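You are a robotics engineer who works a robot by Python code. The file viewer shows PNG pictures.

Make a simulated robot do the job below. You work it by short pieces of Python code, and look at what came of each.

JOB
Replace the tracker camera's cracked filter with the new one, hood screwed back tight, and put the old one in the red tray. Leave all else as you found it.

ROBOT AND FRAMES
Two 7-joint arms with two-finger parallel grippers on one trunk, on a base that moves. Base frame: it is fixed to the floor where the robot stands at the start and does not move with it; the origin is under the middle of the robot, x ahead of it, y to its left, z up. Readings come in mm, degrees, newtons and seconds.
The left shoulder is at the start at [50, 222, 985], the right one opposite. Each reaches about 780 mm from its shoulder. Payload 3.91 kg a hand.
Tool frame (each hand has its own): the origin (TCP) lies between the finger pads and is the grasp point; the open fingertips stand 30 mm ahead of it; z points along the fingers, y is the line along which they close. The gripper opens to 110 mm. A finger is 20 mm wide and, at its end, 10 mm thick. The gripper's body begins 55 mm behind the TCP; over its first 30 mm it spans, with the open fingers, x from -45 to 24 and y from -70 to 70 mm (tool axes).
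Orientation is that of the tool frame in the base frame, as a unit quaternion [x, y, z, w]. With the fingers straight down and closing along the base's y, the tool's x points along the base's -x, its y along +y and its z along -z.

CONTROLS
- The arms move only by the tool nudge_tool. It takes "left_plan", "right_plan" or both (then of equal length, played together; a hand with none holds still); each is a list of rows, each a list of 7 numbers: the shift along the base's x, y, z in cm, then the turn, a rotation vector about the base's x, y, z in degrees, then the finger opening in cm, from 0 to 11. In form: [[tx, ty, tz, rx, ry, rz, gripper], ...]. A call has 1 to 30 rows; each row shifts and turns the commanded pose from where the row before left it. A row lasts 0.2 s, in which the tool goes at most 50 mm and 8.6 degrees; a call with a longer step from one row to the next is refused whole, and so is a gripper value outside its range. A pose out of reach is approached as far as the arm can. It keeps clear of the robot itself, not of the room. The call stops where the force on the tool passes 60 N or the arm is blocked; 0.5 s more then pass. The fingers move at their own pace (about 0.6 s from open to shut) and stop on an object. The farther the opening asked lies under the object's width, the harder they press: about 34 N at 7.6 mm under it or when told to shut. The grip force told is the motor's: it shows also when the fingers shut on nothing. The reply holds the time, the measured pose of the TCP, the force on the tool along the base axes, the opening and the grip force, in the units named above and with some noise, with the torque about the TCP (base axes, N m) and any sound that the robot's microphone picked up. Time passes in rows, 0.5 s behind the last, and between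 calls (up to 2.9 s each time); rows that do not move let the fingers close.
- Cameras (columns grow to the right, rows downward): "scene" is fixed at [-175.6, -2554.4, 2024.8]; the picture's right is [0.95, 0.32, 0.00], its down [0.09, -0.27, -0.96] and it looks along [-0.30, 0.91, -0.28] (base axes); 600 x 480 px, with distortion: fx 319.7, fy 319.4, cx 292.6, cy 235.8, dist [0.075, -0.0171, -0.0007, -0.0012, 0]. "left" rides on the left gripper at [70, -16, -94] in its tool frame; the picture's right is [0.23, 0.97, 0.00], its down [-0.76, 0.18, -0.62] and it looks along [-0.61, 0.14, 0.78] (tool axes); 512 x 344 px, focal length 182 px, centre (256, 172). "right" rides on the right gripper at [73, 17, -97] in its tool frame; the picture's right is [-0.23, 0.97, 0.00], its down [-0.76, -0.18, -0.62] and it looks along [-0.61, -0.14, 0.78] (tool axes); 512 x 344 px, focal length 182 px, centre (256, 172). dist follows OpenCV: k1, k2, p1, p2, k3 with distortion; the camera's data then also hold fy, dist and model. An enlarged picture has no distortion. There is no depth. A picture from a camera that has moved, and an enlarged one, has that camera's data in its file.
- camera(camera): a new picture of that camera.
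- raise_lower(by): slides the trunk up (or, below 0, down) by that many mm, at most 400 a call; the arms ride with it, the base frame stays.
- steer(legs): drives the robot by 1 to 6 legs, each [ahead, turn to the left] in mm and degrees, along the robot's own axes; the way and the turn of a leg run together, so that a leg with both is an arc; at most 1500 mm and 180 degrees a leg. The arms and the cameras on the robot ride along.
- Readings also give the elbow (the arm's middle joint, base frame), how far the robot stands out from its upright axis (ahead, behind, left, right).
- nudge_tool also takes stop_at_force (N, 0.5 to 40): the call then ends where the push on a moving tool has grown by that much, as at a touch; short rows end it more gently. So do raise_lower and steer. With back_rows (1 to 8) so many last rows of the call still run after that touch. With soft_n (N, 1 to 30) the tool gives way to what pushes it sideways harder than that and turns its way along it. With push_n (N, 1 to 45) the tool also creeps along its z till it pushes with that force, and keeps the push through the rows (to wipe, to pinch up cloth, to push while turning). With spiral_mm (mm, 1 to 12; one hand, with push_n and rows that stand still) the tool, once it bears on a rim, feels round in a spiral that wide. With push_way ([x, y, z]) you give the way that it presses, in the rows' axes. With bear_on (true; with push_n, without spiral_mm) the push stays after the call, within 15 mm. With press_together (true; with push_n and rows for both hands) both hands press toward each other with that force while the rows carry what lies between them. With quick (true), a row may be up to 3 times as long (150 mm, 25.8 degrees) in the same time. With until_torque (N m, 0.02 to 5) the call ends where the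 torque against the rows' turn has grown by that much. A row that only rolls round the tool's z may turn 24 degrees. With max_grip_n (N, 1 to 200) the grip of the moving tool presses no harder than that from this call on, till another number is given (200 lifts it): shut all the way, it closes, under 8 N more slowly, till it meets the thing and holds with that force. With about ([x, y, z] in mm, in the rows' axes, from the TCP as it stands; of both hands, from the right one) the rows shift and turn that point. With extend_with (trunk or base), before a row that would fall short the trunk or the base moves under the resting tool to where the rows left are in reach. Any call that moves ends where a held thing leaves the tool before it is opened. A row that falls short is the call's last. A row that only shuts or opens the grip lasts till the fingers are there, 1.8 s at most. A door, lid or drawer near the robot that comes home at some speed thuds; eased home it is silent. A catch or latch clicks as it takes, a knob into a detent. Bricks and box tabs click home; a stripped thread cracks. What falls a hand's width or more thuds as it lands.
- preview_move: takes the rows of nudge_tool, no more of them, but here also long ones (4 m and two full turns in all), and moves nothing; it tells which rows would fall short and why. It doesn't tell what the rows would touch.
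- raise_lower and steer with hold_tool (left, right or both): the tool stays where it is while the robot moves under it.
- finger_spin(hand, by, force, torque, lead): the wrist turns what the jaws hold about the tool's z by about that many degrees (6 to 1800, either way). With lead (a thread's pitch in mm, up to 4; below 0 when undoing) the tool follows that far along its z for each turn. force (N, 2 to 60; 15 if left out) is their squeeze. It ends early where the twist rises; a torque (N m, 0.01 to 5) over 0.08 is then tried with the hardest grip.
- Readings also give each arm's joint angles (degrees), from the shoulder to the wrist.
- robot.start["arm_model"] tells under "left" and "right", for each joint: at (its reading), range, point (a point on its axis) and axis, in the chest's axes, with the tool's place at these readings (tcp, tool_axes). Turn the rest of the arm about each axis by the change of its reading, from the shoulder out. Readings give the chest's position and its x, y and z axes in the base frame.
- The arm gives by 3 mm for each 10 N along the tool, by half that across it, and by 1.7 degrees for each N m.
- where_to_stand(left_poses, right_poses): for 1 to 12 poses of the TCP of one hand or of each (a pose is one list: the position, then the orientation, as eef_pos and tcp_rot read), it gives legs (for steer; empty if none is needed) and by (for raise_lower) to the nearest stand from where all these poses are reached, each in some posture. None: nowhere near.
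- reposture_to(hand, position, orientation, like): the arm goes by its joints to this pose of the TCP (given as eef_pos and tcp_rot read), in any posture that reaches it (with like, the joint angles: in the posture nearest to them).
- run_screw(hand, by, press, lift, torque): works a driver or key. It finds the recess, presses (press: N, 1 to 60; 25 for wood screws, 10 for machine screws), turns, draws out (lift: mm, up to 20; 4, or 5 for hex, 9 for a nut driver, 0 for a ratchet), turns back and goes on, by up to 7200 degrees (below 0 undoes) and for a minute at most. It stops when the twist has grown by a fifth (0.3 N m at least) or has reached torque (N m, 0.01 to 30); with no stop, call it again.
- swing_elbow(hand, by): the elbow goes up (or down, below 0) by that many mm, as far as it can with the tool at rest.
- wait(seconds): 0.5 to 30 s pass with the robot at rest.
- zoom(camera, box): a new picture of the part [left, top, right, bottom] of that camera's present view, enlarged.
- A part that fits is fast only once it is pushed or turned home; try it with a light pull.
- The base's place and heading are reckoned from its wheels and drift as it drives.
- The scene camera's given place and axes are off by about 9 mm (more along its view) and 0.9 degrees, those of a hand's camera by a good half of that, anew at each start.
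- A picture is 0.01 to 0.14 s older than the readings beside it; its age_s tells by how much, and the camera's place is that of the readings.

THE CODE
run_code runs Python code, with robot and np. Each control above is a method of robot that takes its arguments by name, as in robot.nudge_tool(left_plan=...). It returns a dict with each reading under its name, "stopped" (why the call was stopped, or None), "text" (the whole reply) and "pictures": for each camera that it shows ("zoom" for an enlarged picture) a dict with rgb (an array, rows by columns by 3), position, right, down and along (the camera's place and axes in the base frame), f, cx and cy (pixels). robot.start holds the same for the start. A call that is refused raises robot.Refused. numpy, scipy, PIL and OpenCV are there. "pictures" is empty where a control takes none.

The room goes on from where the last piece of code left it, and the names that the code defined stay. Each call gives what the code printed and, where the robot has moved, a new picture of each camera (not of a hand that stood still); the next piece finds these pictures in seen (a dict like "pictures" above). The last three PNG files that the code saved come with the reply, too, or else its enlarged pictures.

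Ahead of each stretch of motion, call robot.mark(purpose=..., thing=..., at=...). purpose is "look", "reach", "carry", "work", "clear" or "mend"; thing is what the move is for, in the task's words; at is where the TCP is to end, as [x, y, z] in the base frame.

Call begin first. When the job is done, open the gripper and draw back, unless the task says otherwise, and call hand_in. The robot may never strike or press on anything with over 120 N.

Request:
begin()

```text
The code runs in /workdir/runs/start0.
time: 0.0
left_eef_pos: [199.3, 277.6, 1146.3]
left_tcp_rot: [0.0, 1.0, 0.0, 0.0]
left_wrist_force: [0.8, 0.4, -0.2]
left_wrist_torque: [0.02, 0.0, -0.01]
left_opening: 110.0
left_gripper_force: 0.1
left_joint angles: [19.0, 135.1, 32.1, 105.7, -25.6, 115.2, -142.2]
left_elbow: [-5.7, 425.8, 1194.9]
right_eef_pos: [273.8, 53.1, 1108.3]
right_tcp_rot: [0.0, 1.0, 0.0, 0.0]
right_wrist_force: [0.8, -0.3, -0.1]
right_wrist_torque: [0.03, -0.01, 0.04]
right_opening: 110.0
right_gripper_force: 0.0
right_joint angles: [125.7, -0.2, -65.8, 80.3, -55.0, 115.2, -83.5]
right_elbow: [289.1, -199.9, 1162.7]
trunk travel left (down, up): [-227.0, 256.0]
robot x, y, heading: [-3.1, -2.7, -0.1]
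stands out: [355.0, 293.0, 499.0, 293.0]
chest position: [0.1, 0.0, 984.4]
chest axes: [[1.0, 0.0, 0.0], [0.0, 1.0, 0.0], [0.0, 0.0, 1.0]]
at 0 s; pictures: scene, right, left
```

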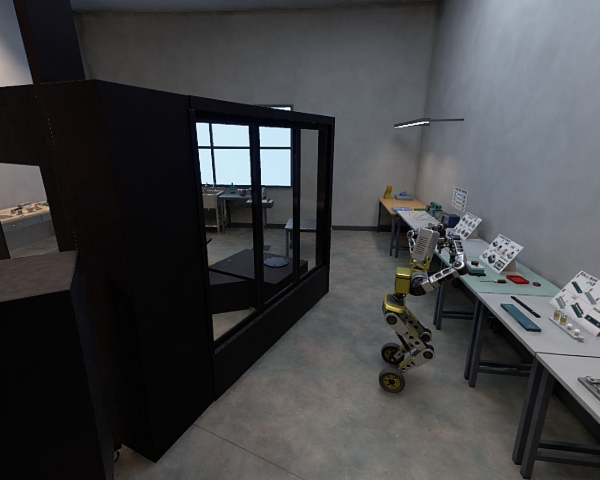

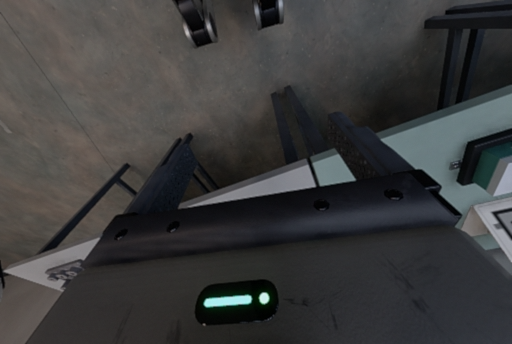

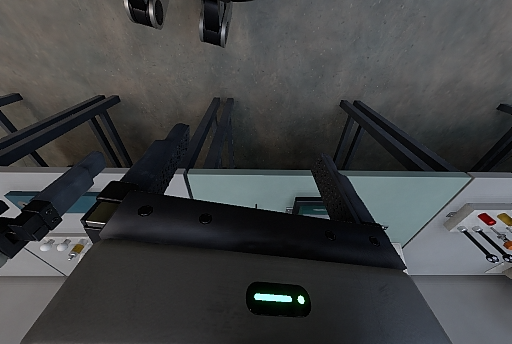

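```python
import json
print(robot.start.keys())
print(robot.start['arm_model'])
for k,v in robot.start['pictures'].items():
    print(k,{a:(b if a!='rgb' else b.shape) for a,b in v.items()})
z1=robot.zoom(camera='scene',box=[430,190,570,302])
z2=robot.zoom(camera='scene',box=[460,225,550,297])
```

```text
dict_keys(['stopped', 'text', 'time', 'left_eef_pos', 'left_tcp_rot', 'left_wrist_force', 'left_wrist_torque', 'left_opening', 'left_gripper_force', 'left_joint angles', 'left_elbow', 'right_eef_pos', 'right_tcp_rot', 'right_wrist_force', 'right_wrist_torque', 'right_opening', 'right_gripper_force', 'right_joint angles', 'right_elbow', 'trunk travel left (down, up)', 'robot x, y, heading', 'stands out', 'chest position', 'chest axes', 'pictures', 'arm_model'])
{'left': {'at': [19.04, 135.12, 32.11, 105.75, -25.63, 115.16, -142.25], 'range': [[-66.0, 170.0], [-23.0, 147.0], [-147.0, 147.0], [2.0, 144.0], [-164.0, 164.0], [-115.0, 115.0], [-172.0, 172.0]], 'point': [[50.0, 157.8, 0.0], [50.0, 222.2, 0.0], [29.4, 285.2, 59.8], [-5.2, 424.7, 212.0], [60.0, 385.2, 267.5], [200.1, 276.7, 350.8], [200.1, 276.7, 295.8]], 'axis': [[0.0, -1.0, 0.0], [0.9453, 0.0, 0.3262], [0.2311, -0.7056, -0.6699], [0.6974, 0.6002, -0.3916], [-0.7156, 0.554, -0.4253], [0.6122, 0.7907, 0.0], [-0.0001, 0.0001, 1.0]], 'slides': [False, False, False, False, False, False, False], 'tcp': [200.1, 276.6, 160.8], 'tool_axes': [[-1.0, -0.0001, -0.0001], [-0.0001, 1.0, -0.0001], [0.0001, -0.0001, -1.0]]}, 'right': {'at': [125.7, -0.17, -65.75, 80.32, -54.97, 115.16, -83.53], 'range': [[-66.0, 170.0], [-23.0, 147.0], [-147.0, 147.0], [2.0, 144.0], [-164.0, 164.0], [-115.0, 115.0], [-172.0, 172.0]], 'point': [[50.0, -157.8, 0.0], [50.0, -222.2, 0.0], [122.5, -222.0, 52.1], [286.8, -203.1, 180.3], [294.3, -123.2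, 229.9], [274.3, 52.9, 313.2], [274.3, 52.9, 258.2]], 'axis': [[0.0, -1.0, 0.0], [0.5835, 0.0, -0.8121], [0.8121, 0.003, 0.5835], [-0.531, -0.4107, 0.7412], [-0.1018, 0.8993, 0.4253], [-0.9936, -0.1125, 0.0001], [-0.0001, 0.0001, -1.0]], 'slides': [False, False, False, False, False, False, False], 'tcp': [274.3, 52.9, 123.2], 'tool_axes': [[-1.0, 0.0001, 0.0001], [0.0001, 1.0, 0.0001], [-0.0001, 0.0001, -1.0]]}}
scene {'position': array([ -175.6, -2554.4,  2024.8]), 'right': array([0.9484, 0.3171, 0.    ]), 'down': array([ 0.0893, -0.267 , -0.9595]), 'along': array([-0.3042,  0.91  , -0.2816]), 'f': 319.7, 'cx': 292.6, 'cy': 235.8, 'fy': 319.4, 'dist': array([ 0.075 , -0.0171, -0.0007, -0.0012,  0.    ]), 'model': 'radial', 'age_s': 0.042, 'rgb': (480, 600, 3)}
right {'position': array([ 201.1,   69.3, 1205.8]), 'right': array([2.273e-01, 9.738e-01, 9.000e-04]), 'down': array([ 0.7619, -0.1785,  0.6227]), 'along': array([ 0.6065, -0.1408, -0.7826]), 'f': 182.1, 'cx': 256.0, 'cy': 172.0, 'age_s': 0.038, 'rgb': (344, 512, 3)}
left {'position': array([ 129.7,  260.6, 1239. ]), 'right': array([-2.273e-01,  9.738e-01, -3.000e-04]), 'down': array([0.7614, 0.1779, 0.6234]), 'along': array([ 0.6072,  0.1415, -0.7819]), 'f': 182.1, 'cx': 256.0, 'cy': 172.0, 'age_s': 0.038, 'rgb': (344, 512, 3)}
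at 0 s; pictures: 002_zoom.png, 003_zoom.png
```

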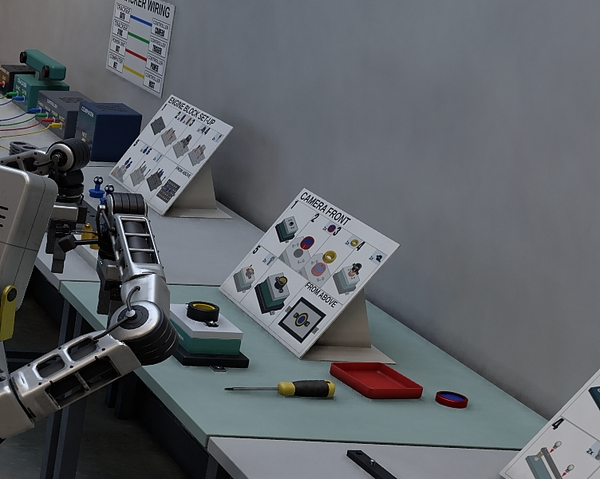

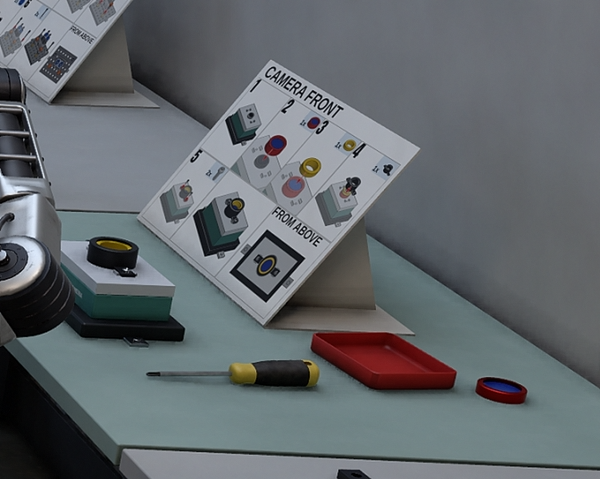

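```python
from PIL import Image
def zsave(cam,box,name,scale=1):
    z=robot.zoom(camera=cam,box=box)
    p=z['pictures']['zoom']
    im=Image.fromarray(p['rgb'])
    if scale!=1: im=im.resize((int(im.width*scale),int(im.height*scale)),Image.LANCZOS)
    im.save(name)
    return p
a=zsave('scene',[478,231,526,275],'a.png',2)
b=zsave('scene',[463,254,493,278],'b.png',1.5)
c=zsave('scene',[478,266,546,296],'c.png',2)
print({k:v for k,v in a.items() if k!='rgb'},a['rgb'].shape)
```

```text
{'position': array([ -175.6, -2554.4,  2024.8]), 'right': array([0.9484, 0.3171, 0.    ]), 'down': array([ 0.0893, -0.267 , -0.9595]), 'along': array([-0.3042,  0.91  , -0.2816]), 'f': 3549.5, 'cx': -1965.0, 'cy': 51.8, 'age_s': 0.042} (479, 600, 3)
at 0 s; pictures: a.png, b.png, c.png
```

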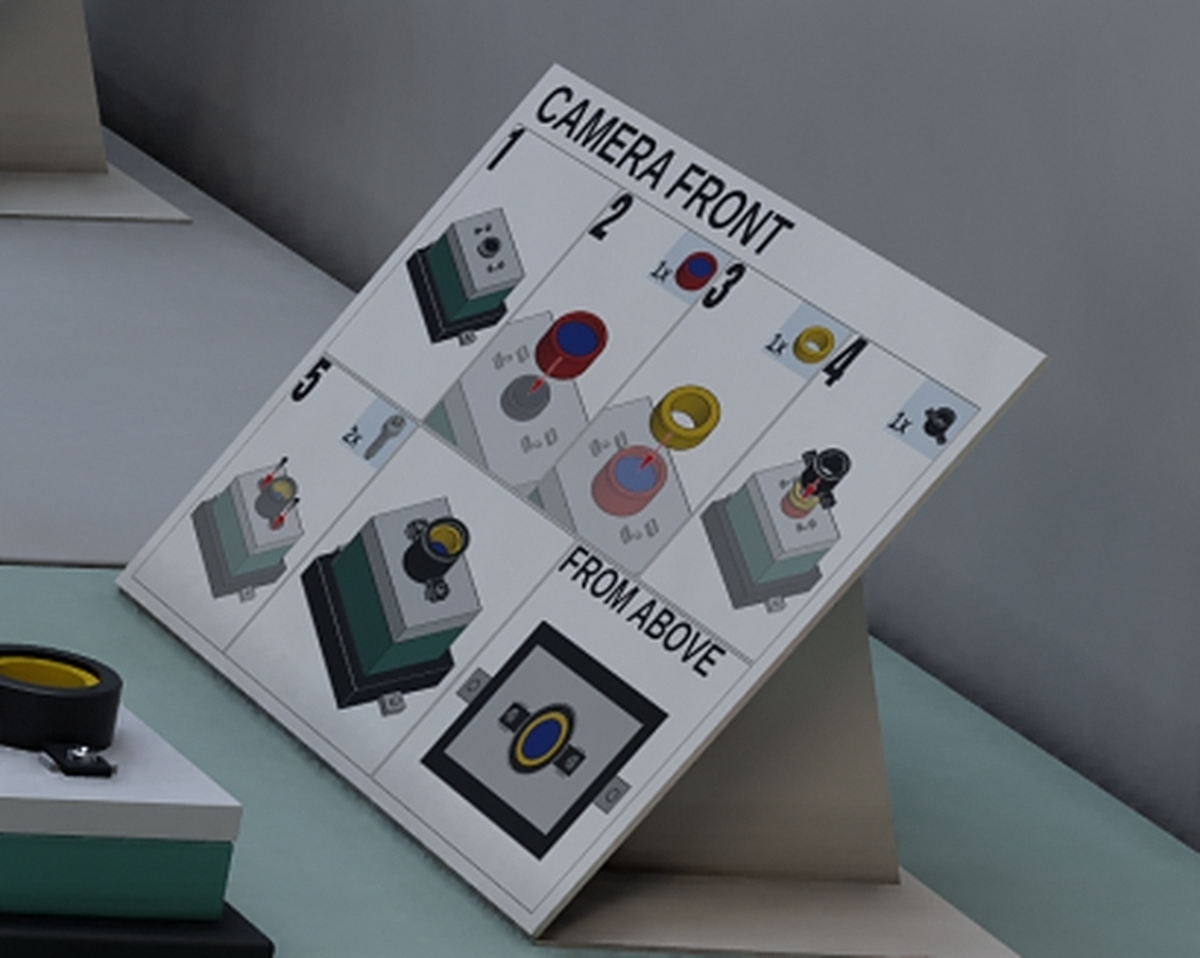

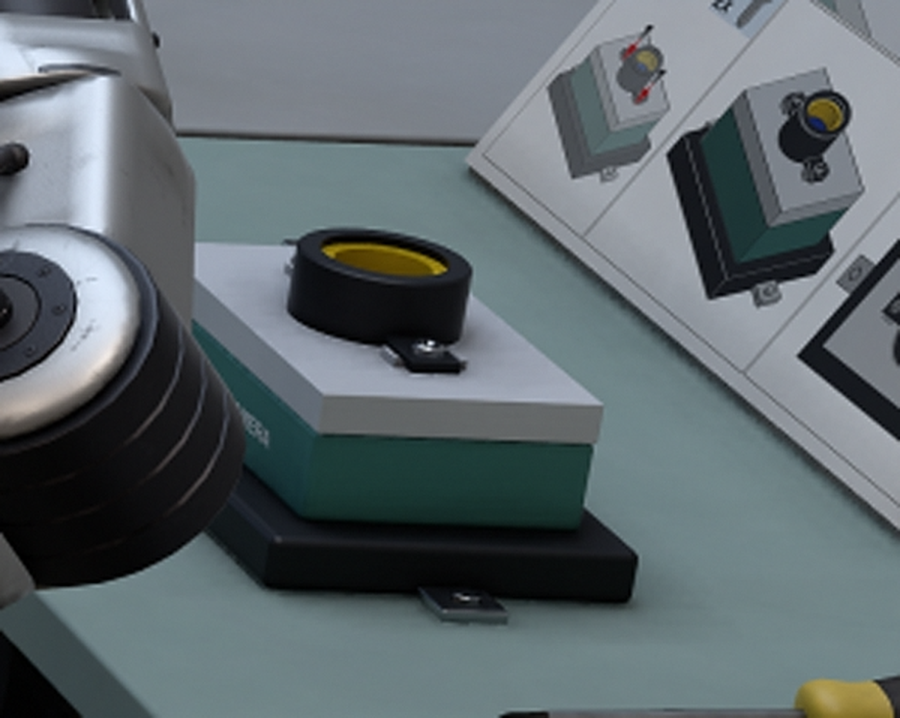

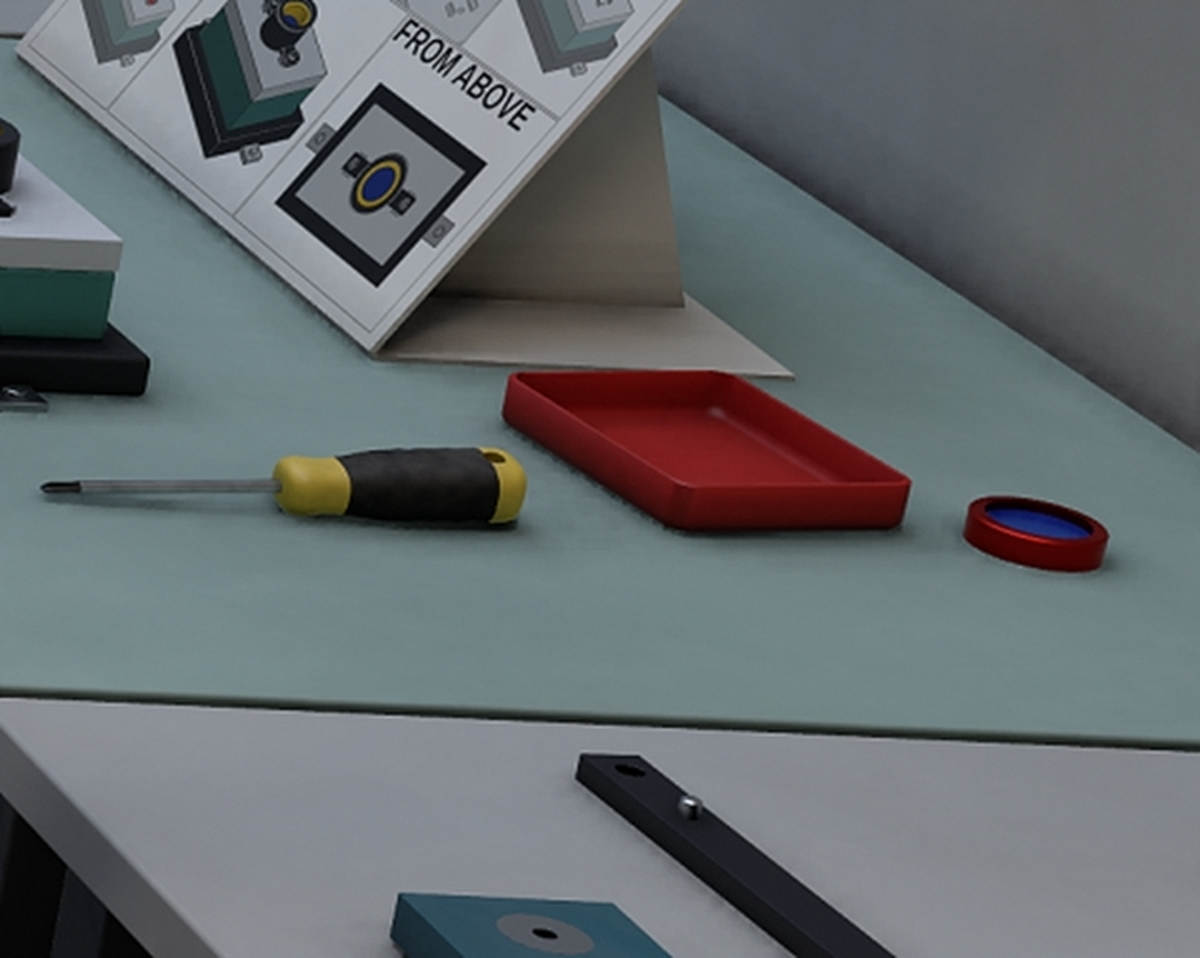

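```python
R0=zsave('right',[384,110,512,260],'a.png',2)
L0=zsave('left',[170,150,490,290],'b.png',2)
S0=zsave('scene',[430,235,570,320],'c.png',2)
for p in (R0,L0,S0): print({k:v for k,v in p.items() if k!='rgb'},p['rgb'].shape)
```

```text
{'position': array([ 201.1,   69.3, 1205.8]), 'right': array([2.273e-01, 9.738e-01, 9.000e-04]), 'down': array([ 0.7619, -0.1785,  0.6227]), 'along': array([ 0.6065, -0.1408, -0.7826]), 'f': 417.5, 'cx': -75.1, 'cy': 142.2, 'age_s': 0.038} (344, 512, 3)
{'position': array([ 129.7,  260.6, 1239. ]), 'right': array([-2.273e-01,  9.738e-01, -3.000e-04]), 'down': array([0.7614, 0.1779, 0.6234]), 'along': array([ 0.6072,  0.1415, -0.7819]), 'f': 291.3, 'cx': 137.6, 'cy': 95.2, 'age_s': 0.038} (344, 512, 3)
{'position': array([ -175.6, -2554.4,  2024.8]), 'right': array([0.9484, 0.3171, 0.    ]), 'down': array([ 0.0893, -0.267 , -0.9595]), 'along': array([-0.3042,  0.91  , -0.2816]), 'f': 1461.5, 'cx': -618.5, 'cy': 51.2, 'age_s': 0.042} (479, 600, 3)
at 0 s; pictures: a.png, b.png, c.png
```

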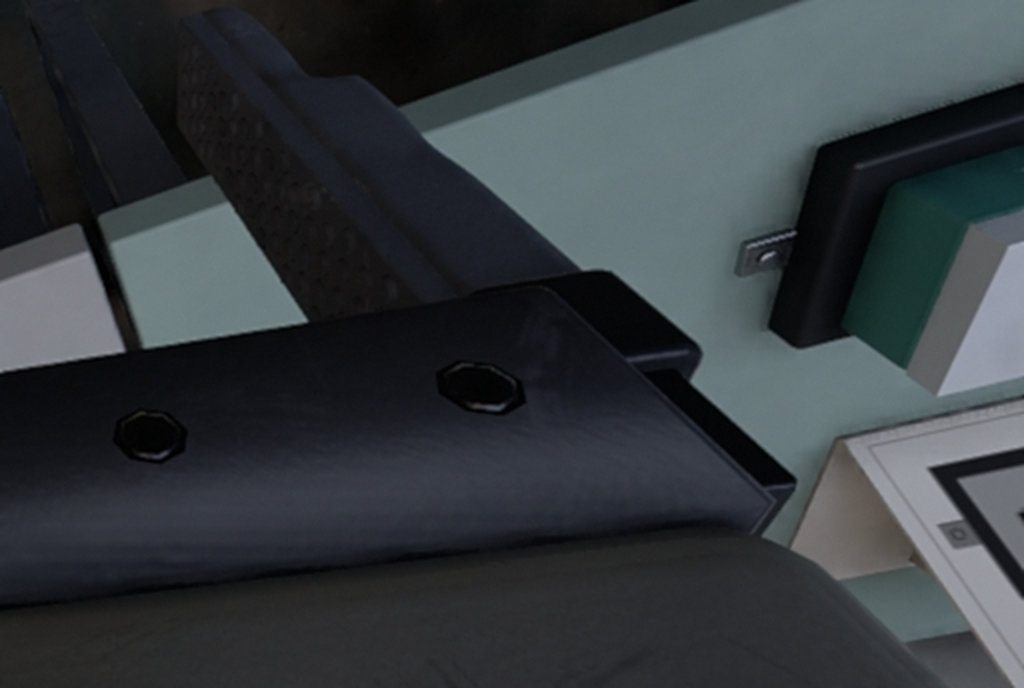

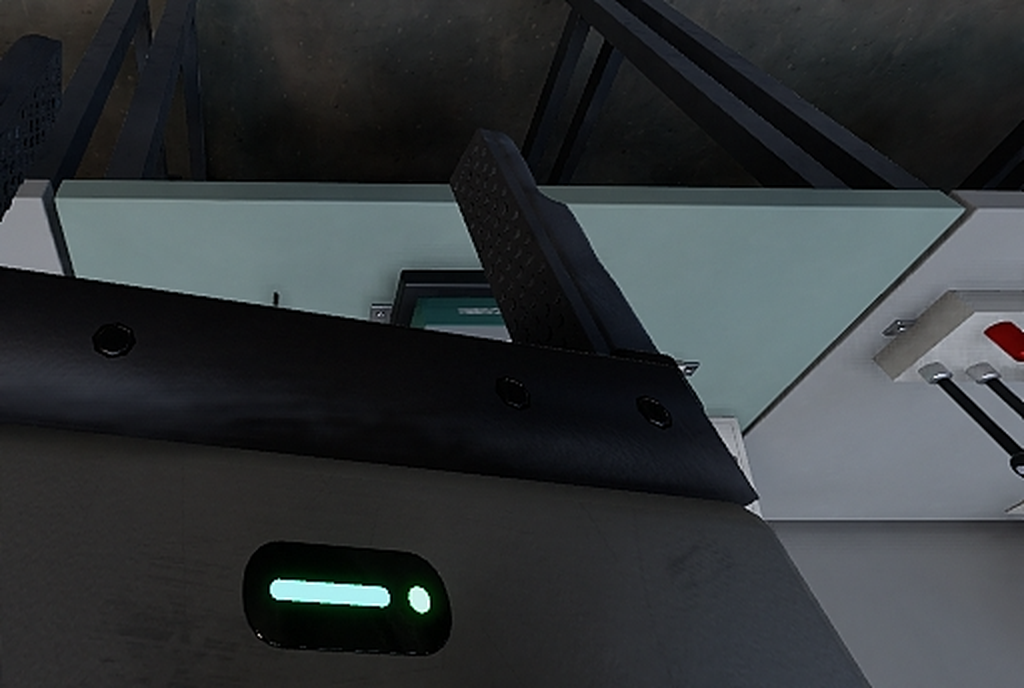

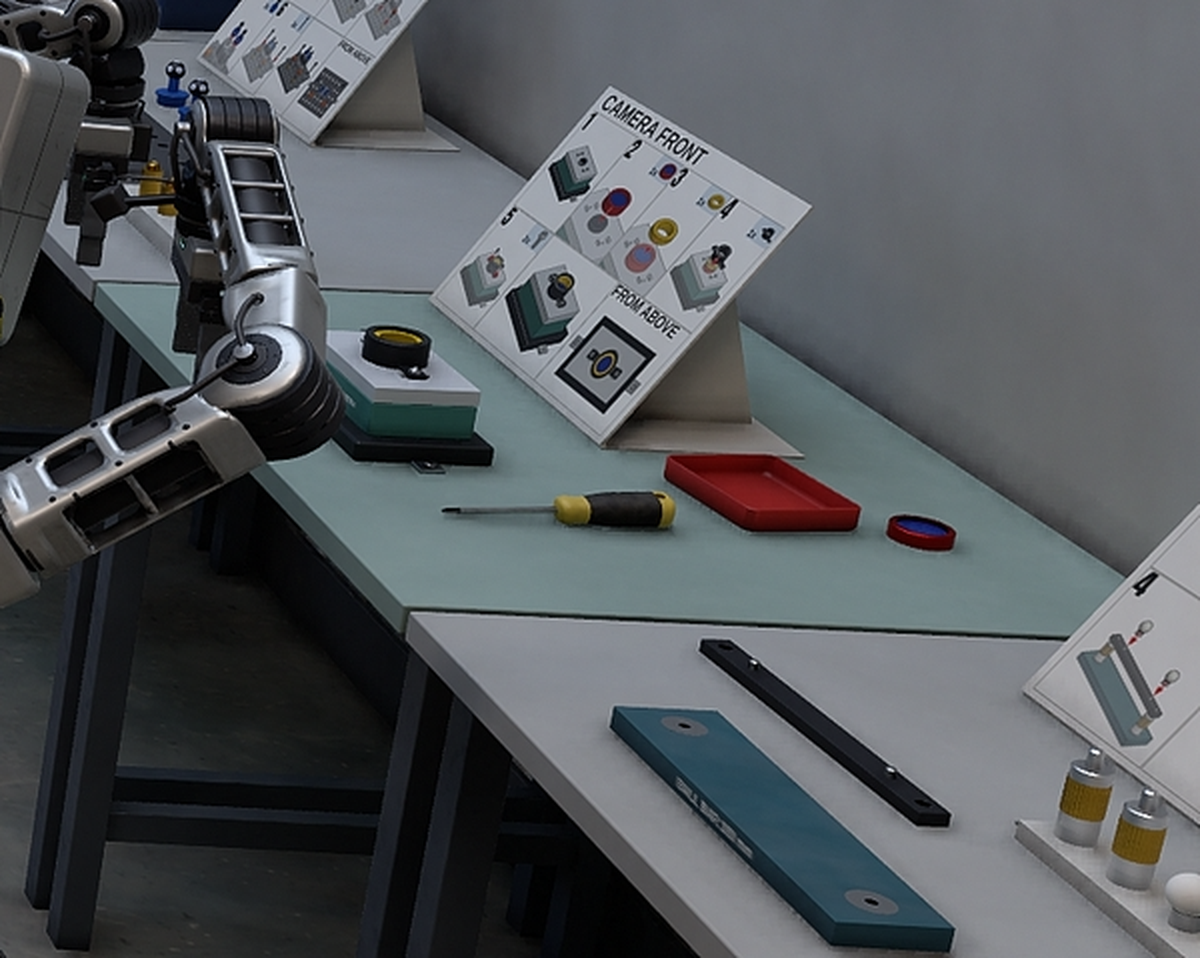

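```python
def ray(p,u,v,s=1):
    u=(u+0.5)/s-0.5 if s!=1 else u; v=(v+0.5)/s-0.5 if s!=1 else v
    d=np.array(p['along'])+np.array(p['right'])*(u-p['cx'])/p['f']+np.array(p['down'])*(v-p['cy'])/p.get('fy',p['f'])
    return np.array(p['position'],float),d/np.linalg.norm(d)
def tri(rays):
    A=np.zeros((3,3));b=np.zeros(3)
    for o,d in rays:
        M=np.eye(3)-np.outer(d,d);A+=M;b+=M@o
    x=np.linalg.solve(A,b)
    return x,[float(np.linalg.norm(np.cross(x-o,d))) for o,d in rays]
def onz(r,z):
    o,d=r;return o+d*(z-o[2])/d[2]
def proj(p,X,s=1):
    d=np.array(X,float)-p['position']
    z=d@p['along']
    u=p['cx']+p['f']*(d@p['right'])/z; v=p['cy']+p['f']*(d@p['down'])/z
    return np.array([(u+0.5)*s-0.5,(v+0.5)*s-0.5]).T
np.set_printoptions(precision=1,suppress=True,linewidth=160)
print('corner R',tri([ray(S0,410,609,2),ray(L0,55,197,2),ray(R0,108,243,2)]))
print('corner R hands',tri([ray(L0,55,197,2),ray(R0,108,243,2)]))
print('corner L',tri([ray(S0,97,284,2),ray(L0,965,208,2)]))
print('tab',tri([ray(S0,428,466,2),ray(L0,381,314,2),ray(R0,766,257,2)]))
print('tab hands',tri([ray(L0,381,314,2),ray(R0,766,257,2)]))
print('tip',tri([ray(S0,443,510,2),ray(L0,276,291,2)]))
print('top corner',tri([ray(S0,375,389,2),ray(R0,1008,245,2)]))
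print('top corner far',tri([ray(S0,479,393,2),ray(R0,940,394,2)]))
```

```text
corner R (array([465.2, 146.2, 865.4]), [4.7959094585518836, 6.162702303828864, 6.969604491538165])
corner R hands (array([487.8, 145.1, 841.8]), [0.8782547867181775, 0.8782547867180325])
corner L (array([260.1, 758.7, 941.1]), [9.30301287608436, 9.303012876084045])
tab (array([529.3, 450. , 884.2]), [3.4503120443948747, 5.198326229016871, 7.982679818903782])
tab hands (array([554.5, 467.7, 861.6]), [1.9192729610812103, 1.9192729610813977])
tip (array([521.8, 352.3, 880.6]), [0.16444578929847703, 0.16444578929851963])
top corner (array([465.7, 432.9, 964.5]), [0.8350313009336754, 0.8350313009335771])
top corner far (array([561.3, 466.3, 957.7]), [2.9398629720569858, 2.939862972056827])
at 0 s; pictures: none, as the robot has not moved
```

```python
from scipy.spatial.transform import Rotation as Rot
from scipy.optimize import least_squares
def adj(p,x):
    q=dict(p);Rm=Rot.from_rotvec(np.radians(x[:3])).as_matrix()
    for k in ('right','down','along'): q[k]=Rm@np.array(p[k])
    q['position']=np.array(p['position'])+x[3:6]
    return q
obs=[('cR',0,{'S':(410,609),'L':(55,197),'R':(108,243)}),
('cL',0,{'S':(97,284),'L':(965,208)}),
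('tab',5,{'S':(428,466),'L':(381,314),'R':(766,257)}),
('tip',14,{'S':(443,510),'L':(276,291)}),
('t1',None,{'S':(375,389),'R':(1008,245)}),
('t2',None,{'S':(479,393),'R':(940,394)}),
('card',0,{'S':(603,447),'R':(838,437)}),
('b2',0,{'S':(492,466),'R':(769,326)}),
]
def res(x,ret=False):
    C={'S':adj(S0,x[0:6]),'L':adj(L0,x[6:12]),'R':adj(R0,x[12:18])}
    r=list(x[0:3]/0.6)+list(x[3:6]/7)+list(x[6:9]/0.35)+list(x[9:12]/3)+list(x[12:15]/0.35)+list(x[15:18]/3)
    P={}
    for i,(n,h,o) in enumerate(obs):
        X=np.array([x[20+2*i],x[21+2*i],x[18]+h if h is not None else x[19]]);P[n]=X
        for k,uv in o.items(): r+=list((proj(C[k],X,2)-uv)/2)
    return (C,P) if ret else np.array(r)
x0=np.r_[np.zeros(18),850,930,np.tile([500,400],len(obs))]
s=least_squares(res,x0);C,P=res(s.x,True)
print(s.cost,np.round(s.x[:20],2));print(P)
cov=np.linalg.inv(s.jac.T@s.jac);print(np.sqrt(np.diag(cov))[18:22])
zt=s.x[18];SC=C['S']
for n,uv,h in [('hood top',(396,335),105),('drv tip',(443,510),14),('drv neck',(555,510),14),('drv butt',(675,510),14),('tray fl',(667,457),20),('tray far l',(773,456),20),('tray fr',(752,512),20),('tray far r',(860,508),20),('filter',(921,526),12),('card l',(430,298),0),('card r',(603,447),0),('card foot',(803,457),0),('back edge',(1120,572),0),('back edge2',(745,322),0)]:
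    print(n,onz(ray(SC,*uv,2),zt+h))
e=P['cL']-P['cR'];print(np.degrees(np.arctan2(-e[0],e[1])),np.linalg.norm(e))
```

```text
10.559198037456532 [ -0.5   0.1  -0.7  -1.3   0.7   1.1   0.2   0.1   0.1  -2.4  -0.3   2.3  -0.6   0.    0.2   2.6   0.2  -2.5 834.8 908.8]
{'cR': array([492.7, 143.6, 834.8]), 'cL': array([319.2, 958.3, 834.8]), 'tab': array([573.2, 484.2, 839.8]), 'tip': array([559.2, 361.4, 848.8]), 't1': array([518.5, 503.2, 908.8]), 't2': array([616. , 525.6, 908.8]), 'card': array([752.3, 599.5, 834.8]), 'b2': array([635.2, 514.2, 834.8])}
[4.  4.5 3.6 3.1]
hood top [547.4 581.3 939.8]
drv tip [558.6 352.6 848.8]
drv neck [659.5 384.1 848.8]
drv butt [767.5 417.9 848.8]
tray fl [790.8 540.7 854.8]
tray far l [890.4 574.3 854.8]
tray fr [830.2 419.1 854.8]
tray far r [929.7 459.6 854.8]
filter [977.7 450.9 846.8]
card l [ 678.  1025.   834.8]
card r [753.2 602.7 834.8]
card foot [936.3 633.8 834.8]
back edge [1126.1  421.2  834.8]
back edge2 [ 997.2 1044.2  834.8]
12.023723459880221 832.9790019360988
at 0 s; pictures: none, as the robot has not moved
```

```python
S1=zsave('scene',[340,210,565,400],'a.png',2)
S1c=adj(S1,s.x[:6])
from PIL import ImageDraw
im=Image.open('a.png');d=ImageDraw.Draw(im)
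for z in range(0,1400,100):
    for x in (-200,-100,0,100,200,300):
        u,v=proj(S1c,[x,-100,z],2);d.ellipse([u-2,v-2,u+2,v+2],fill='red' if x==0 else 'cyan')
im.save('b.png')
import inspect
print([m for m in dir(robot) if not m.startswith('_')])
```

```text
['Refused', 'start']
at 0 s; pictures: a.png, b.png
```

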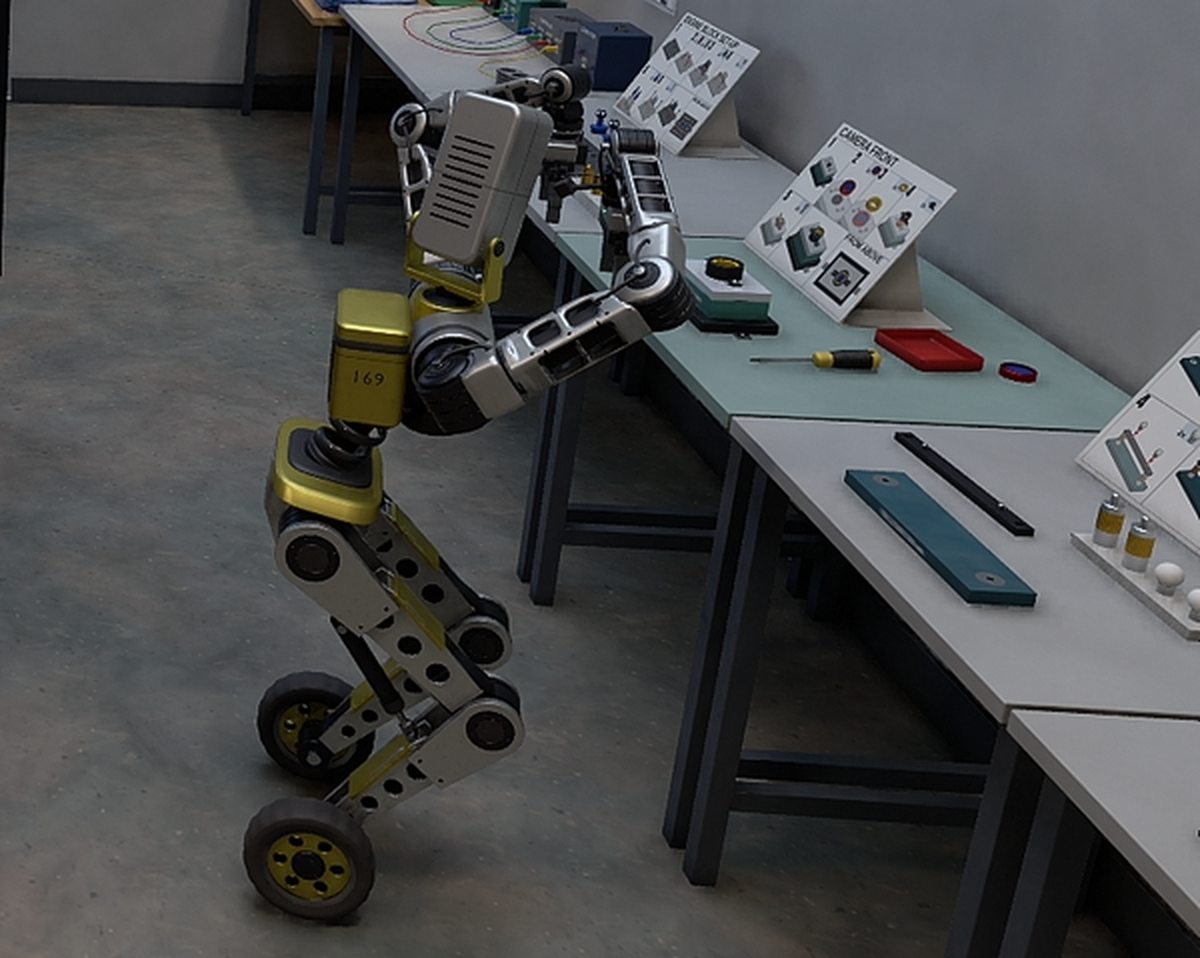

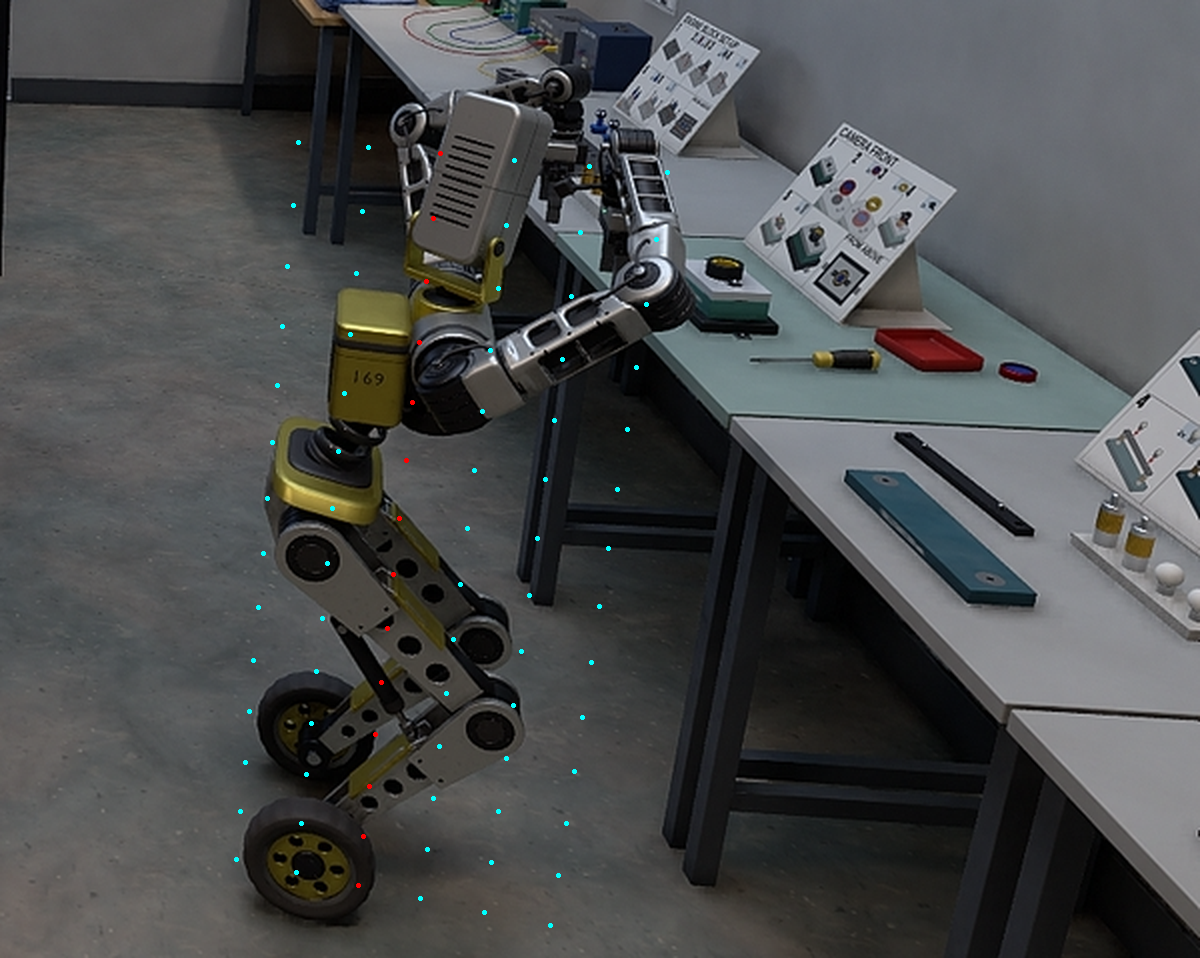

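```python
import time
t0=time.time()
rs=[robot.camera(camera='right') for i in range(6)]
print(time.time()-t0)
print(rs[0]['text']);print(rs[0].keys())
np.set_printoptions(precision=3)
for r in rs:
    p=r['pictures']['right'];print(r.get('time'),r.get('right_eef_pos'),r.get('right_tcp_rot'),p['position'],np.round(p['along'],4).tolist())
np.set_printoptions(precision=1)
```

```text
2.1044483184814453
taken
dict_keys(['stopped', 'text', 'taken', 'pictures'])
None None None [ 201.1   69.3 1205.8] [0.6065, -0.1408, -0.7826]
None None None [ 201.1   69.3 1205.8] [0.6065, -0.1408, -0.7826]
None None None [ 201.1   69.3 1205.8] [0.6065, -0.1408, -0.7826]
None None None [ 201.1   69.3 1205.8] [0.6065, -0.1408, -0.7826]
None None None [ 201.1   69.3 1205.8] [0.6065, -0.1408, -0.7826]
None None None [ 201.1   69.3 1205.8] [0.6065, -0.1408, -0.7826]
at 0 s; pictures: none, as the robot has not moved
```

```python
AM=robot.start['arm_model']
def rv(a,deg): 
    a=np.array(a,float);return Rot.from_rotvec(a/np.linalg.norm(a)*np.radians(deg)).as_matrix()
def _rod(a,th):
    K=np.array([[0,-a[2],a[1]],[a[2],0,-a[0]],[-a[1],a[0],0]]);return np.eye(3)+np.sin(th)*K+(1-np.cos(th))*K@K
def fk(h,q):
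    m=AM[h];Rm=np.eye(3);t=np.zeros(3);pts=[]
    for i in range(7):
        p=np.array(m['point'][i]);a=np.array(m['axis'][i]);a=a/np.linalg.norm(a)
        pts.append(Rm@p+t)
        Ri=_rod(a,np.radians(q[i]-m['at'][i]))
        t=Rm@(p-Ri@p)+t;Rm=Rm@Ri
    return Rm@np.array(m['tcp'])+t,Rm@np.array(m['tool_axes']).T,np.array(pts)
def ik(h,p,Rm,q0,w=0.02):
    rg=np.array(AM[h]['range']);mid=rg.mean(1);hw=(rg[:,1]-rg[:,0])/2
    def f(q):
        a,B,_=fk(h,q)
        return np.r_[a-p,Rot.from_matrix(B@Rm.T).as_rotvec()*200,w*0.3*(q-q0),w*40*((q-mid)/hw)**5]
    r=least_squares(f,np.clip(q0,rg[:,0]+1,rg[:,1]-1),bounds=(rg[:,0],rg[:,1]),max_nfev=60)
    return r.x,np.linalg.norm(r.fun[:6])
DOWN=np.diag([-1.,1,-1])
def Rz(d): return rv([0,0,1],d)
def Ry(d): return rv([0,1,0],d)
def Rx(d): return rv([1,0,0],d)
qR=np.array(AM['right']['at']);qL=np.array(AM['left']['at'])
for u0,w0,zc in [(-150,340,1130),(-200,340,1130),(-150,340,1200)]:
    print(u0,w0,zc)
    c=np.array([u0,w0,zc])
    for n,h,p,Rm in [('drv','right',[235,200,865],DOWN),('hood0','right',[147,415,945],DOWN),('hood90','right',[147,415,945],Rz(90)@DOWN),('hood up','right',[147,415,1020],Rz(90)@DOWN),
        ('tray','right',[420,260,872],DOWN),('new0','right',[539,195,866],DOWN),('new20','right',[539,195,866],Ry(-20)@DOWN),('new30','right',[539,195,866],Ry(-30)@DOWN),
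        ('scrL','left',[147,455,1105],DOWN),('scrR','left',[147,375,1105],DOWN),('scrR-60','left',[147,375,1105],Rz(-60)@DOWN),
        ('hand R','right',[200,320,1070],Rz(60)@Ry(-90)@DOWN),('hand L','left',[200,320,1190],Rz(-30)@DOWN)]:
        q,e=ik(h,np.array(p)-c,Rm,qR if h=='right' else qL)
        print('  ',n,q,round(e,1),'elbow',fk(h,q)[2][3]+c)
```

```text
-150 340 1130
   drv [  86.3   41.6 -100.5  113.9  -97.9   79.3 -106.7] 0.0 elbow [ 134.9  -64.9 1111. ]
   hood0 [100.1   0.8 -97.3 105.5 -82.   80.5 -76.6] 0.0 elbow [ 193.6  133.7 1180. ]
   hood90 [  95.9    1.2  -93.9  105.5  -85.3   84.8 -166.1] 0.0 elbow [ 196.5  131.6 1159.3]
   hood up [ 101.9    1.4  -84.9  103.3  -77.1   92.4 -167.3] 0.0 elbow [ 191.2  130.2 1193.3]
   tray [  86.    10.3  -97.6   52.3  -88.    81.  -137.9] 0.0 elbow [ 195.4   84.1 1106.6]
   new0 [  82.7   -3.   -86.7    7.8  -95.3   74.6 -169. ] 44.6 elbow [ 193.9  153.2 1093.4]
   new20 [  82.3    0.4  -95.5   16.2  -92.9   61.9 -162. ] 0.1 elbow [ 194.8  135.8 1088.2]
   new30 [  83.9   13.1 -101.5   43.7 -103.6   51.9 -141. ] 0.0 elbow [ 192.1   69.3 1094.7]
   scrL [ -37.6  142.6   69.6  122.7  -48.3   81.9 -105.3] 0.0 elbow [  56.8  727.9 1322.2]
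   scrR [-56.2 147.   90.  120.7 -56.6  84.7 -91.9] 33.2 elbow [ 116.6  707.6 1274.8]
   scrR-60 [ -56.2  147.    90.   120.7  -56.6   84.7 -151.9] 33.3 elbow [ 116.6  707.6 1274.8]
   hand R [  31.6   49.3  -45.3  144.  -148.8   27.2 -149.9] 1.9 elbow [ 19.4 -98.4 962.9]
   hand L [ -49.8  147.    90.   108.1  -51.7   82.4 -131.5] 87.3 elbow [  99.   707.6 1298.1]
-200 340 1130
   drv [  86.6   37.4  -99.8  101.7  -95.1   79.  -115. ] 0.0 elbow [  97.6  -47.5 1111.8]
   hood0 [ 99.2   1.6 -97.9  96.4 -81.6  81.5 -86.5] 0.0 elbow [ 144.6  129.1 1174.8]
   hood90 [  91.4    2.2  -90.4   98.3  -90.    89.5 -172. ] 9.6 elbow [ 148.   126.1 1137.1]
   hood up [  89.3    0.1  -74.3   96.1  -90.   105.7 -172. ] 10.1 elbow [ 147.6  136.7 1131.7]
   tray [  83.3   -9.9  -91.5    8.2  -90.6   82.8 -161.8] 3.2 elbow [ 137.6  188.7 1095.6]
   new0 [  82.8   -2.5  -89.9    7.8  -92.5   67.6 -169.3] 81.3 elbow [ 144.1  150.7 1092.9]
   new20 [  80.5   -3.1  -79.5    7.8 -107.    56.  -167.4] 37.0 elbow [ 142.6  153.7 1084.6]
   new30 [  79.2   -3.4  -79.6    7.9 -110.    48.9 -165.5] 16.4 elbow [ 141.3  155.3 1078.3]
   scrL [ -43.3  144.9   69.4  113.1  -52.4   84.6 -110.9] 0.0 elbow [  29.4  718.3 1310.1]
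   scrR [-60.7 147.   90.  113.5 -61.6  87.  -98.4] 38.6 elbow [  77.3  707.6 1257.3]
   scrR-60 [ -60.8  147.    90.   113.5  -61.6   87.  -158.4] 38.6 elbow [  77.3  707.6 1257.2]
   hand R [  43.5   50.3  -53.3  134.2 -145.6   20.5 -148.1] 0.0 elbow [  -1.9 -101.   991.6]
   hand L [ -53.9  147.    90.   103.   -56.7   82.4 -136.5] 97.7 elbow [  60.6  707.6 1283.3]
-150 340 1200
   drv [  76.7   39.6 -102.4  108.6 -106.9   73.9 -107.4] 0.0 elbow [ 134.4  -56.8 1140.4]
   hood0 [  88.9    0.2 -101.4  104.1  -93.9   79.2  -75.7] 0.0 elbow [ 197.5  136.2 1190.5]
   hood90 [  91.    -0.2 -103.2  104.1  -92.2   76.9 -165.6] 0.0 elbow [ 197.5  138.5 1200.9]
   hood up [  96.3    1.2  -93.2  105.4  -84.8   85.4 -166.2] 0.0 elbow [ 196.3  131.3 1231.4]
   tray [  78.2    7.1  -97.9   44.9  -91.8   75.1 -141.1] 0.0 elbow [ 190.9  100.9 1136.4]
   new0 [  75.7   -2.9  -80.5    7.8 -102.8   67.1 -168.9] 53.9 elbow [ 187.9  152.5 1130.2]
   new20 [  73.9   -3.5  -81.3    7.9 -106.8   54.2 -166.2] 10.1 elbow [ 185.1  155.9 1121.1]
   new30 [  75.9    7.2 -102.1   31.  -102.6   44.5 -145.9] 0.0 elbow [ 187.7   99.9 1123.4]
   scrL [-45.5 143.   65.5 129.6 -59.4  73.2 -99.7] 0.0 elbow [  83.1  726.8 1368.4]
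   scrR [-66.  147.   87.1 126.4 -68.1  80.2 -87.8] 32.0 elbow [ 138.4  707.6 1305. ]
   scrR-60 [ -66.   147.    87.1  126.4  -68.1   80.2 -147.8] 32.1 elbow [ 138.4  707.6 1305. ]
   hand R [  18.1   48.6  -46.9  138.4 -154.2   16.5 -158.9] 0.0 elbow [ -22.5  -95.7 1006.7]
   hand L [ -59.2  147.    90.   114.1  -60.4   79.1 -127.6] 79.2 elbow [ 123.7  707.6 1333.4]
at 0 s; pictures: none, as the robot has not moved
```

```python
qN=np.array([100,25,-85,100,-80,85,-100.])
for u0,w0,hd,zc in [(-160,320,15,1120),(-160,310,20,1120),(-160,310,20,1160)]:
    print(u0,w0,hd,zc)
    c=np.array([u0,w0,zc]);B=Rz(-hd)
    for n,h,p,Rm in [('drv','right',[235,200,865],DOWN),('hood90','right',[147,415,945],Rz(90)@DOWN),('hood up','right',[147,415,1020],Rz(90)@DOWN),
        ('tray','right',[420,260,872],DOWN),('new0','right',[539,195,866],DOWN),('new10','right',[539,195,866],Ry(-10)@DOWN),
        ('scrL','left',[147,455,1105],DOWN),('scrR','left',[147,375,1105],DOWN),('scrR-60','left',[147,375,1105],Rz(-30)@DOWN),
        ('hand R','right',[230,370,1090],Rz(80)@Ry(-90)@DOWN),('hand L','left',[230,370,1150],Rz(-10)@DOWN)]:
        q,e=ik(h,B@(np.array(p)-c),B@Rm,qN)
        print('  ',n,q,round(e,1),'rob',B@(np.array(p)-c))
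th=12.3;n_=Rz(th)[:,0];t_=Rz(th)[:,1]
goal=(P['cR']-160*n_+315*t_)[:2];gh=th+18
def drive(legs):
    x=np.zeros(2);h=0
    for L,a in legs:
        for i in range(100):
            h+=a/200;x=x+L/100*np.array([np.cos(np.radians(h)),np.sin(np.radians(h))]);h+=a/200
    return x,h
r=least_squares(lambda v:drive([(100,v[0]),(v[1],gh-v[0])])[0]-goal,[80,400]);print(goal,gh,r.x)
legs=[[100,float(r.x[0])],[float(r.x[1]),float(gh-r.x[0])]]
```

```text
-160 320 15 1120
   drv [ 86.   59.6 -99.5 124.7 -99.1  80.6 -99.1] 0.0 rob [ 350.5 -218.1 -255. ]
   hood90 [  98.2   14.   -94.6  112.5  -83.6   84.5 -157.1] 0.0 rob [ 321.1   12.3 -175. ]
   hood up [ 105.    14.2  -86.8  109.8  -74.    91.5 -158.8] 0.0 rob [ 321.1   12.3 -100. ]
   tray [  87.8   33.3  -97.9   71.6  -88.9   80.8 -126.6] 0.0 rob [ 544.7 -208.1 -248. ]
   new0 [  83.8   11.5  -90.     7.9  -89.8   81.7 -168.6] 10.6 rob [ 642.8 -301.7 -254. ]
   new10 [  84.6   24.8  -94.4   35.9  -92.1   73.1 -152.8] 0.0 rob [ 642.8 -301.7 -254. ]
   scrL [ 124.7   25.9  -93.2  108.9  -56.6   91.4 -112.4] 0.0 rob [331.5  50.9 -15. ]
   scrR [ 124.2   11.5  -90.3  101.8  -55.9   89.6 -104.9] 0.0 rob [310.8 -26.3 -15. ]
   scrR-60 [ 121.2   11.4  -87.2  101.8  -58.2   92.1 -133.3] 0.0 rob [310.8 -26.3 -15. ]
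   hand R [  68.    65.2  -73.   135.  -135.6    5.2 -143.1] 0.0 rob [389.7 -52.6 -30. ]
   hand L [ 126.     2.5  -94.2   74.9  -54.6   96.9 -131.7] 0.0 rob [389.7 -52.6  30. ]
-160 310 20 1120
   drv [  84.9   65.4  -98.7  128.3 -100.1   80.9  -96.1] 0.0 rob [ 333.6 -238.5 -255. ]
   hood90 [  98.7   17.7  -95.3  114.8  -83.5   84.2 -153.6] 0.0 rob [ 324.4   -6.3 -175. ]
   hood up [ 105.9   17.9  -87.8  112.   -73.3   90.9 -155.5] 0.0 rob [ 324.4   -6.3 -100. ]
   tray [  87.9   40.5  -97.9   77.4  -89.5   80.6 -123. ] 0.0 rob [ 527.9 -245.4 -248. ]
   new0 [  83.9   21.3  -91.9   18.2  -87.8   83.3 -163.1] 0.0 rob [ 617.5 -347.1 -254. ]
   new10 [  85.    35.   -95.2   47.3  -93.1   72.9 -146.5] 0.0 rob [ 617.5 -347.1 -254. ]
   scrL [ 123.7   21.9  -92.7  105.2  -57.2   91.5 -117. ] 0.0 rob [338.1  31.3 -15. ]
   scrR [ 123.7    8.1  -89.8   98.8  -56.3   89.8 -109.3] 0.0 rob [310.7 -43.9 -15. ]
   scrR-60 [ 120.4    8.   -86.4   98.8  -59.1   92.6 -137.5] 0.0 rob [310.7 -43.9 -15. ]
   hand R [  54.6   69.1  -59.1  138.6 -137.9    9.1 -142.3] 0.0 rob [387. -77. -30.]
   hand L [ 125.3   -2.1  -93.1   70.4  -55.1   97.6 -136.1] 0.0 rob [387. -77.  30.]
-160 310 20 1160
   drv [  78.    64.   -99.5  125.7 -106.4   76.9  -96. ] 0.0 rob [ 333.6 -238.5 -295. ]
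   hood90 [  95.2   17.1  -99.8  114.6  -88.9   80.4 -152.9] 0.0 rob [ 324.4   -6.3 -215. ]
   hood up [ 101.9   17.9  -91.5  114.   -78.7   87.4 -154.4] 0.0 rob [ 324.4   -6.3 -140. ]
   tray [  82.9   39.4  -97.5   75.2  -92.3   77.  -123.6] 0.0 rob [ 527.9 -245.4 -288. ]
   new0 [  79.5   16.3  -89.2    8.2  -89.4   79.3 -168.2] 2.5 rob [ 617.5 -347.1 -294. ]
   new10 [  80.6   33.1  -95.    43.5  -93.5   68.8 -147.8] 0.0 rob [ 617.5 -347.1 -294. ]
   scrL [ 118.3   22.4  -93.4  109.4  -62.9   88.6 -114.2] 0.0 rob [338.1  31.3 -55. ]
   scrR [ 118.4    8.2  -91.   102.9  -61.9   86.9 -106.3] 0.0 rob [310.7 -43.9 -55. ]
   scrR-60 [ 115.4    8.1  -88.1  102.9  -64.3   89.6 -134.9] 0.0 rob [310.7 -43.9 -55. ]
   hand R [  41.9   67.1  -54.9  136.9 -141.6    6.2 -147.7] 0.0 rob [387. -77. -70.]
   hand L [ 120.3   -0.7  -92.9   76.3  -59.8   94.1 -132.7] 0.0 rob [387. -77. -10.]
[269.3 417.2] 30.3 [ 89.5 427.8]
at 0 s; pictures: none, as the robot has not moved
```

```python
goal=(P['cR']-165*n_+300*t_)[:2];gh=th+18
r=least_squares(lambda v:drive([(80,v[0]),(v[1],gh-v[0])])[0]-goal,[80,400])
legs=[[80,float(r.x[0])],[float(r.x[1]),float(gh-r.x[0])]];print(goal,legs)
robot.mark(purpose='reach',thing='screwdriver',at=[480,585,1245])
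r1=robot.raise_lower(by=135);print(r1['stopped'])
last=robot.steer(legs=legs);print(last['text'])
```

```text
[267.6 401.5] [[80, 86.8380525289217], [429.32379471414566, -56.538052528921696]]
None
time: 9.1
left_eef_pos: [303.2, 733.4, 1281.2]
left_tcp_rot: [-0.262, 0.965, 0.0, 0.0]
left_wrist_force: [0.5, 0.5, -0.3]
left_wrist_torque: [-0.02, 0.01, 0.0]
left_opening: 110.0
left_gripper_force: 0.1
left_joint angles: [19.1, 135.2, 32.0, 105.9, -25.6, 115.0, -142.2]
left_elbow: [48.3, 755.9, 1332.1]
right_eef_pos: [479.9, 578.2, 1243.2]
right_tcp_rot: [-0.261, 0.965, 0.0, -0.001]
right_wrist_force: [-0.4, -0.7, 0.0]
right_wrist_torque: [0.01, -0.02, -0.04]
right_opening: 110.0
right_gripper_force: 0.0
right_joint angles: [125.6, -0.3, -65.6, 80.3, -55.1, 115.3, -83.5]
right_elbow: [622.4, 364.9, 1300.2]
trunk travel left (down, up): [-362.0, 120.0]
robot x, y, heading: [267.5, 389.8, 30.5]
stands out: [355.0, 293.0, 499.0, 293.0]
chest position: [271.0, 394.1, 1120.8]
chest axes: [[0.8629, 0.5053, -0.0003], [-0.5053, 0.8629, 0.0001], [0.0003, 0.0001, 1.0]]
at 9 s; pictures: scene, right, left
```

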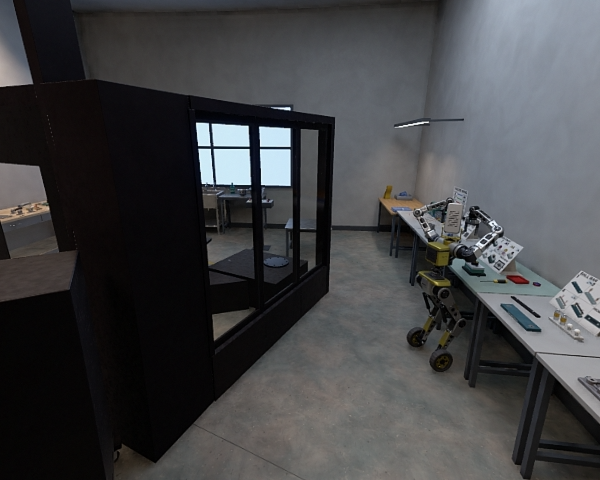

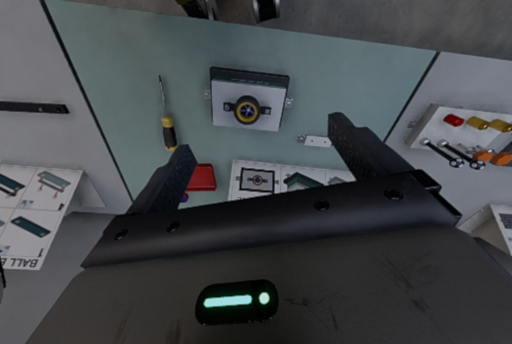

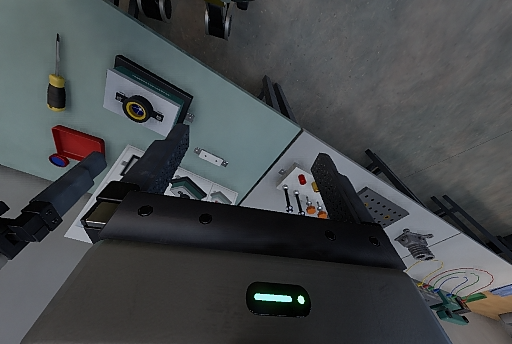

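```python
V={}
def Z(name,cam,box,file=None,scale=2):
    p=robot.zoom(camera=cam,box=[int(round(b)) for b in box])['pictures']['zoom'];p=dict(p);p['cam']=cam;V[name]=p
    if file:
        im=Image.fromarray(p['rgb']);im.resize((im.width*scale,im.height*scale),Image.BICUBIC).save(file)
    return p
Z('R1t','right',[203,64,299,130],'a.png')
Z('L1t','left',[95,66,195,134],'b.png')
Z('L1h','left',[170,128,255,185],'c.png');
```

```text
at 9 s; pictures: a.png, b.png, c.png
```

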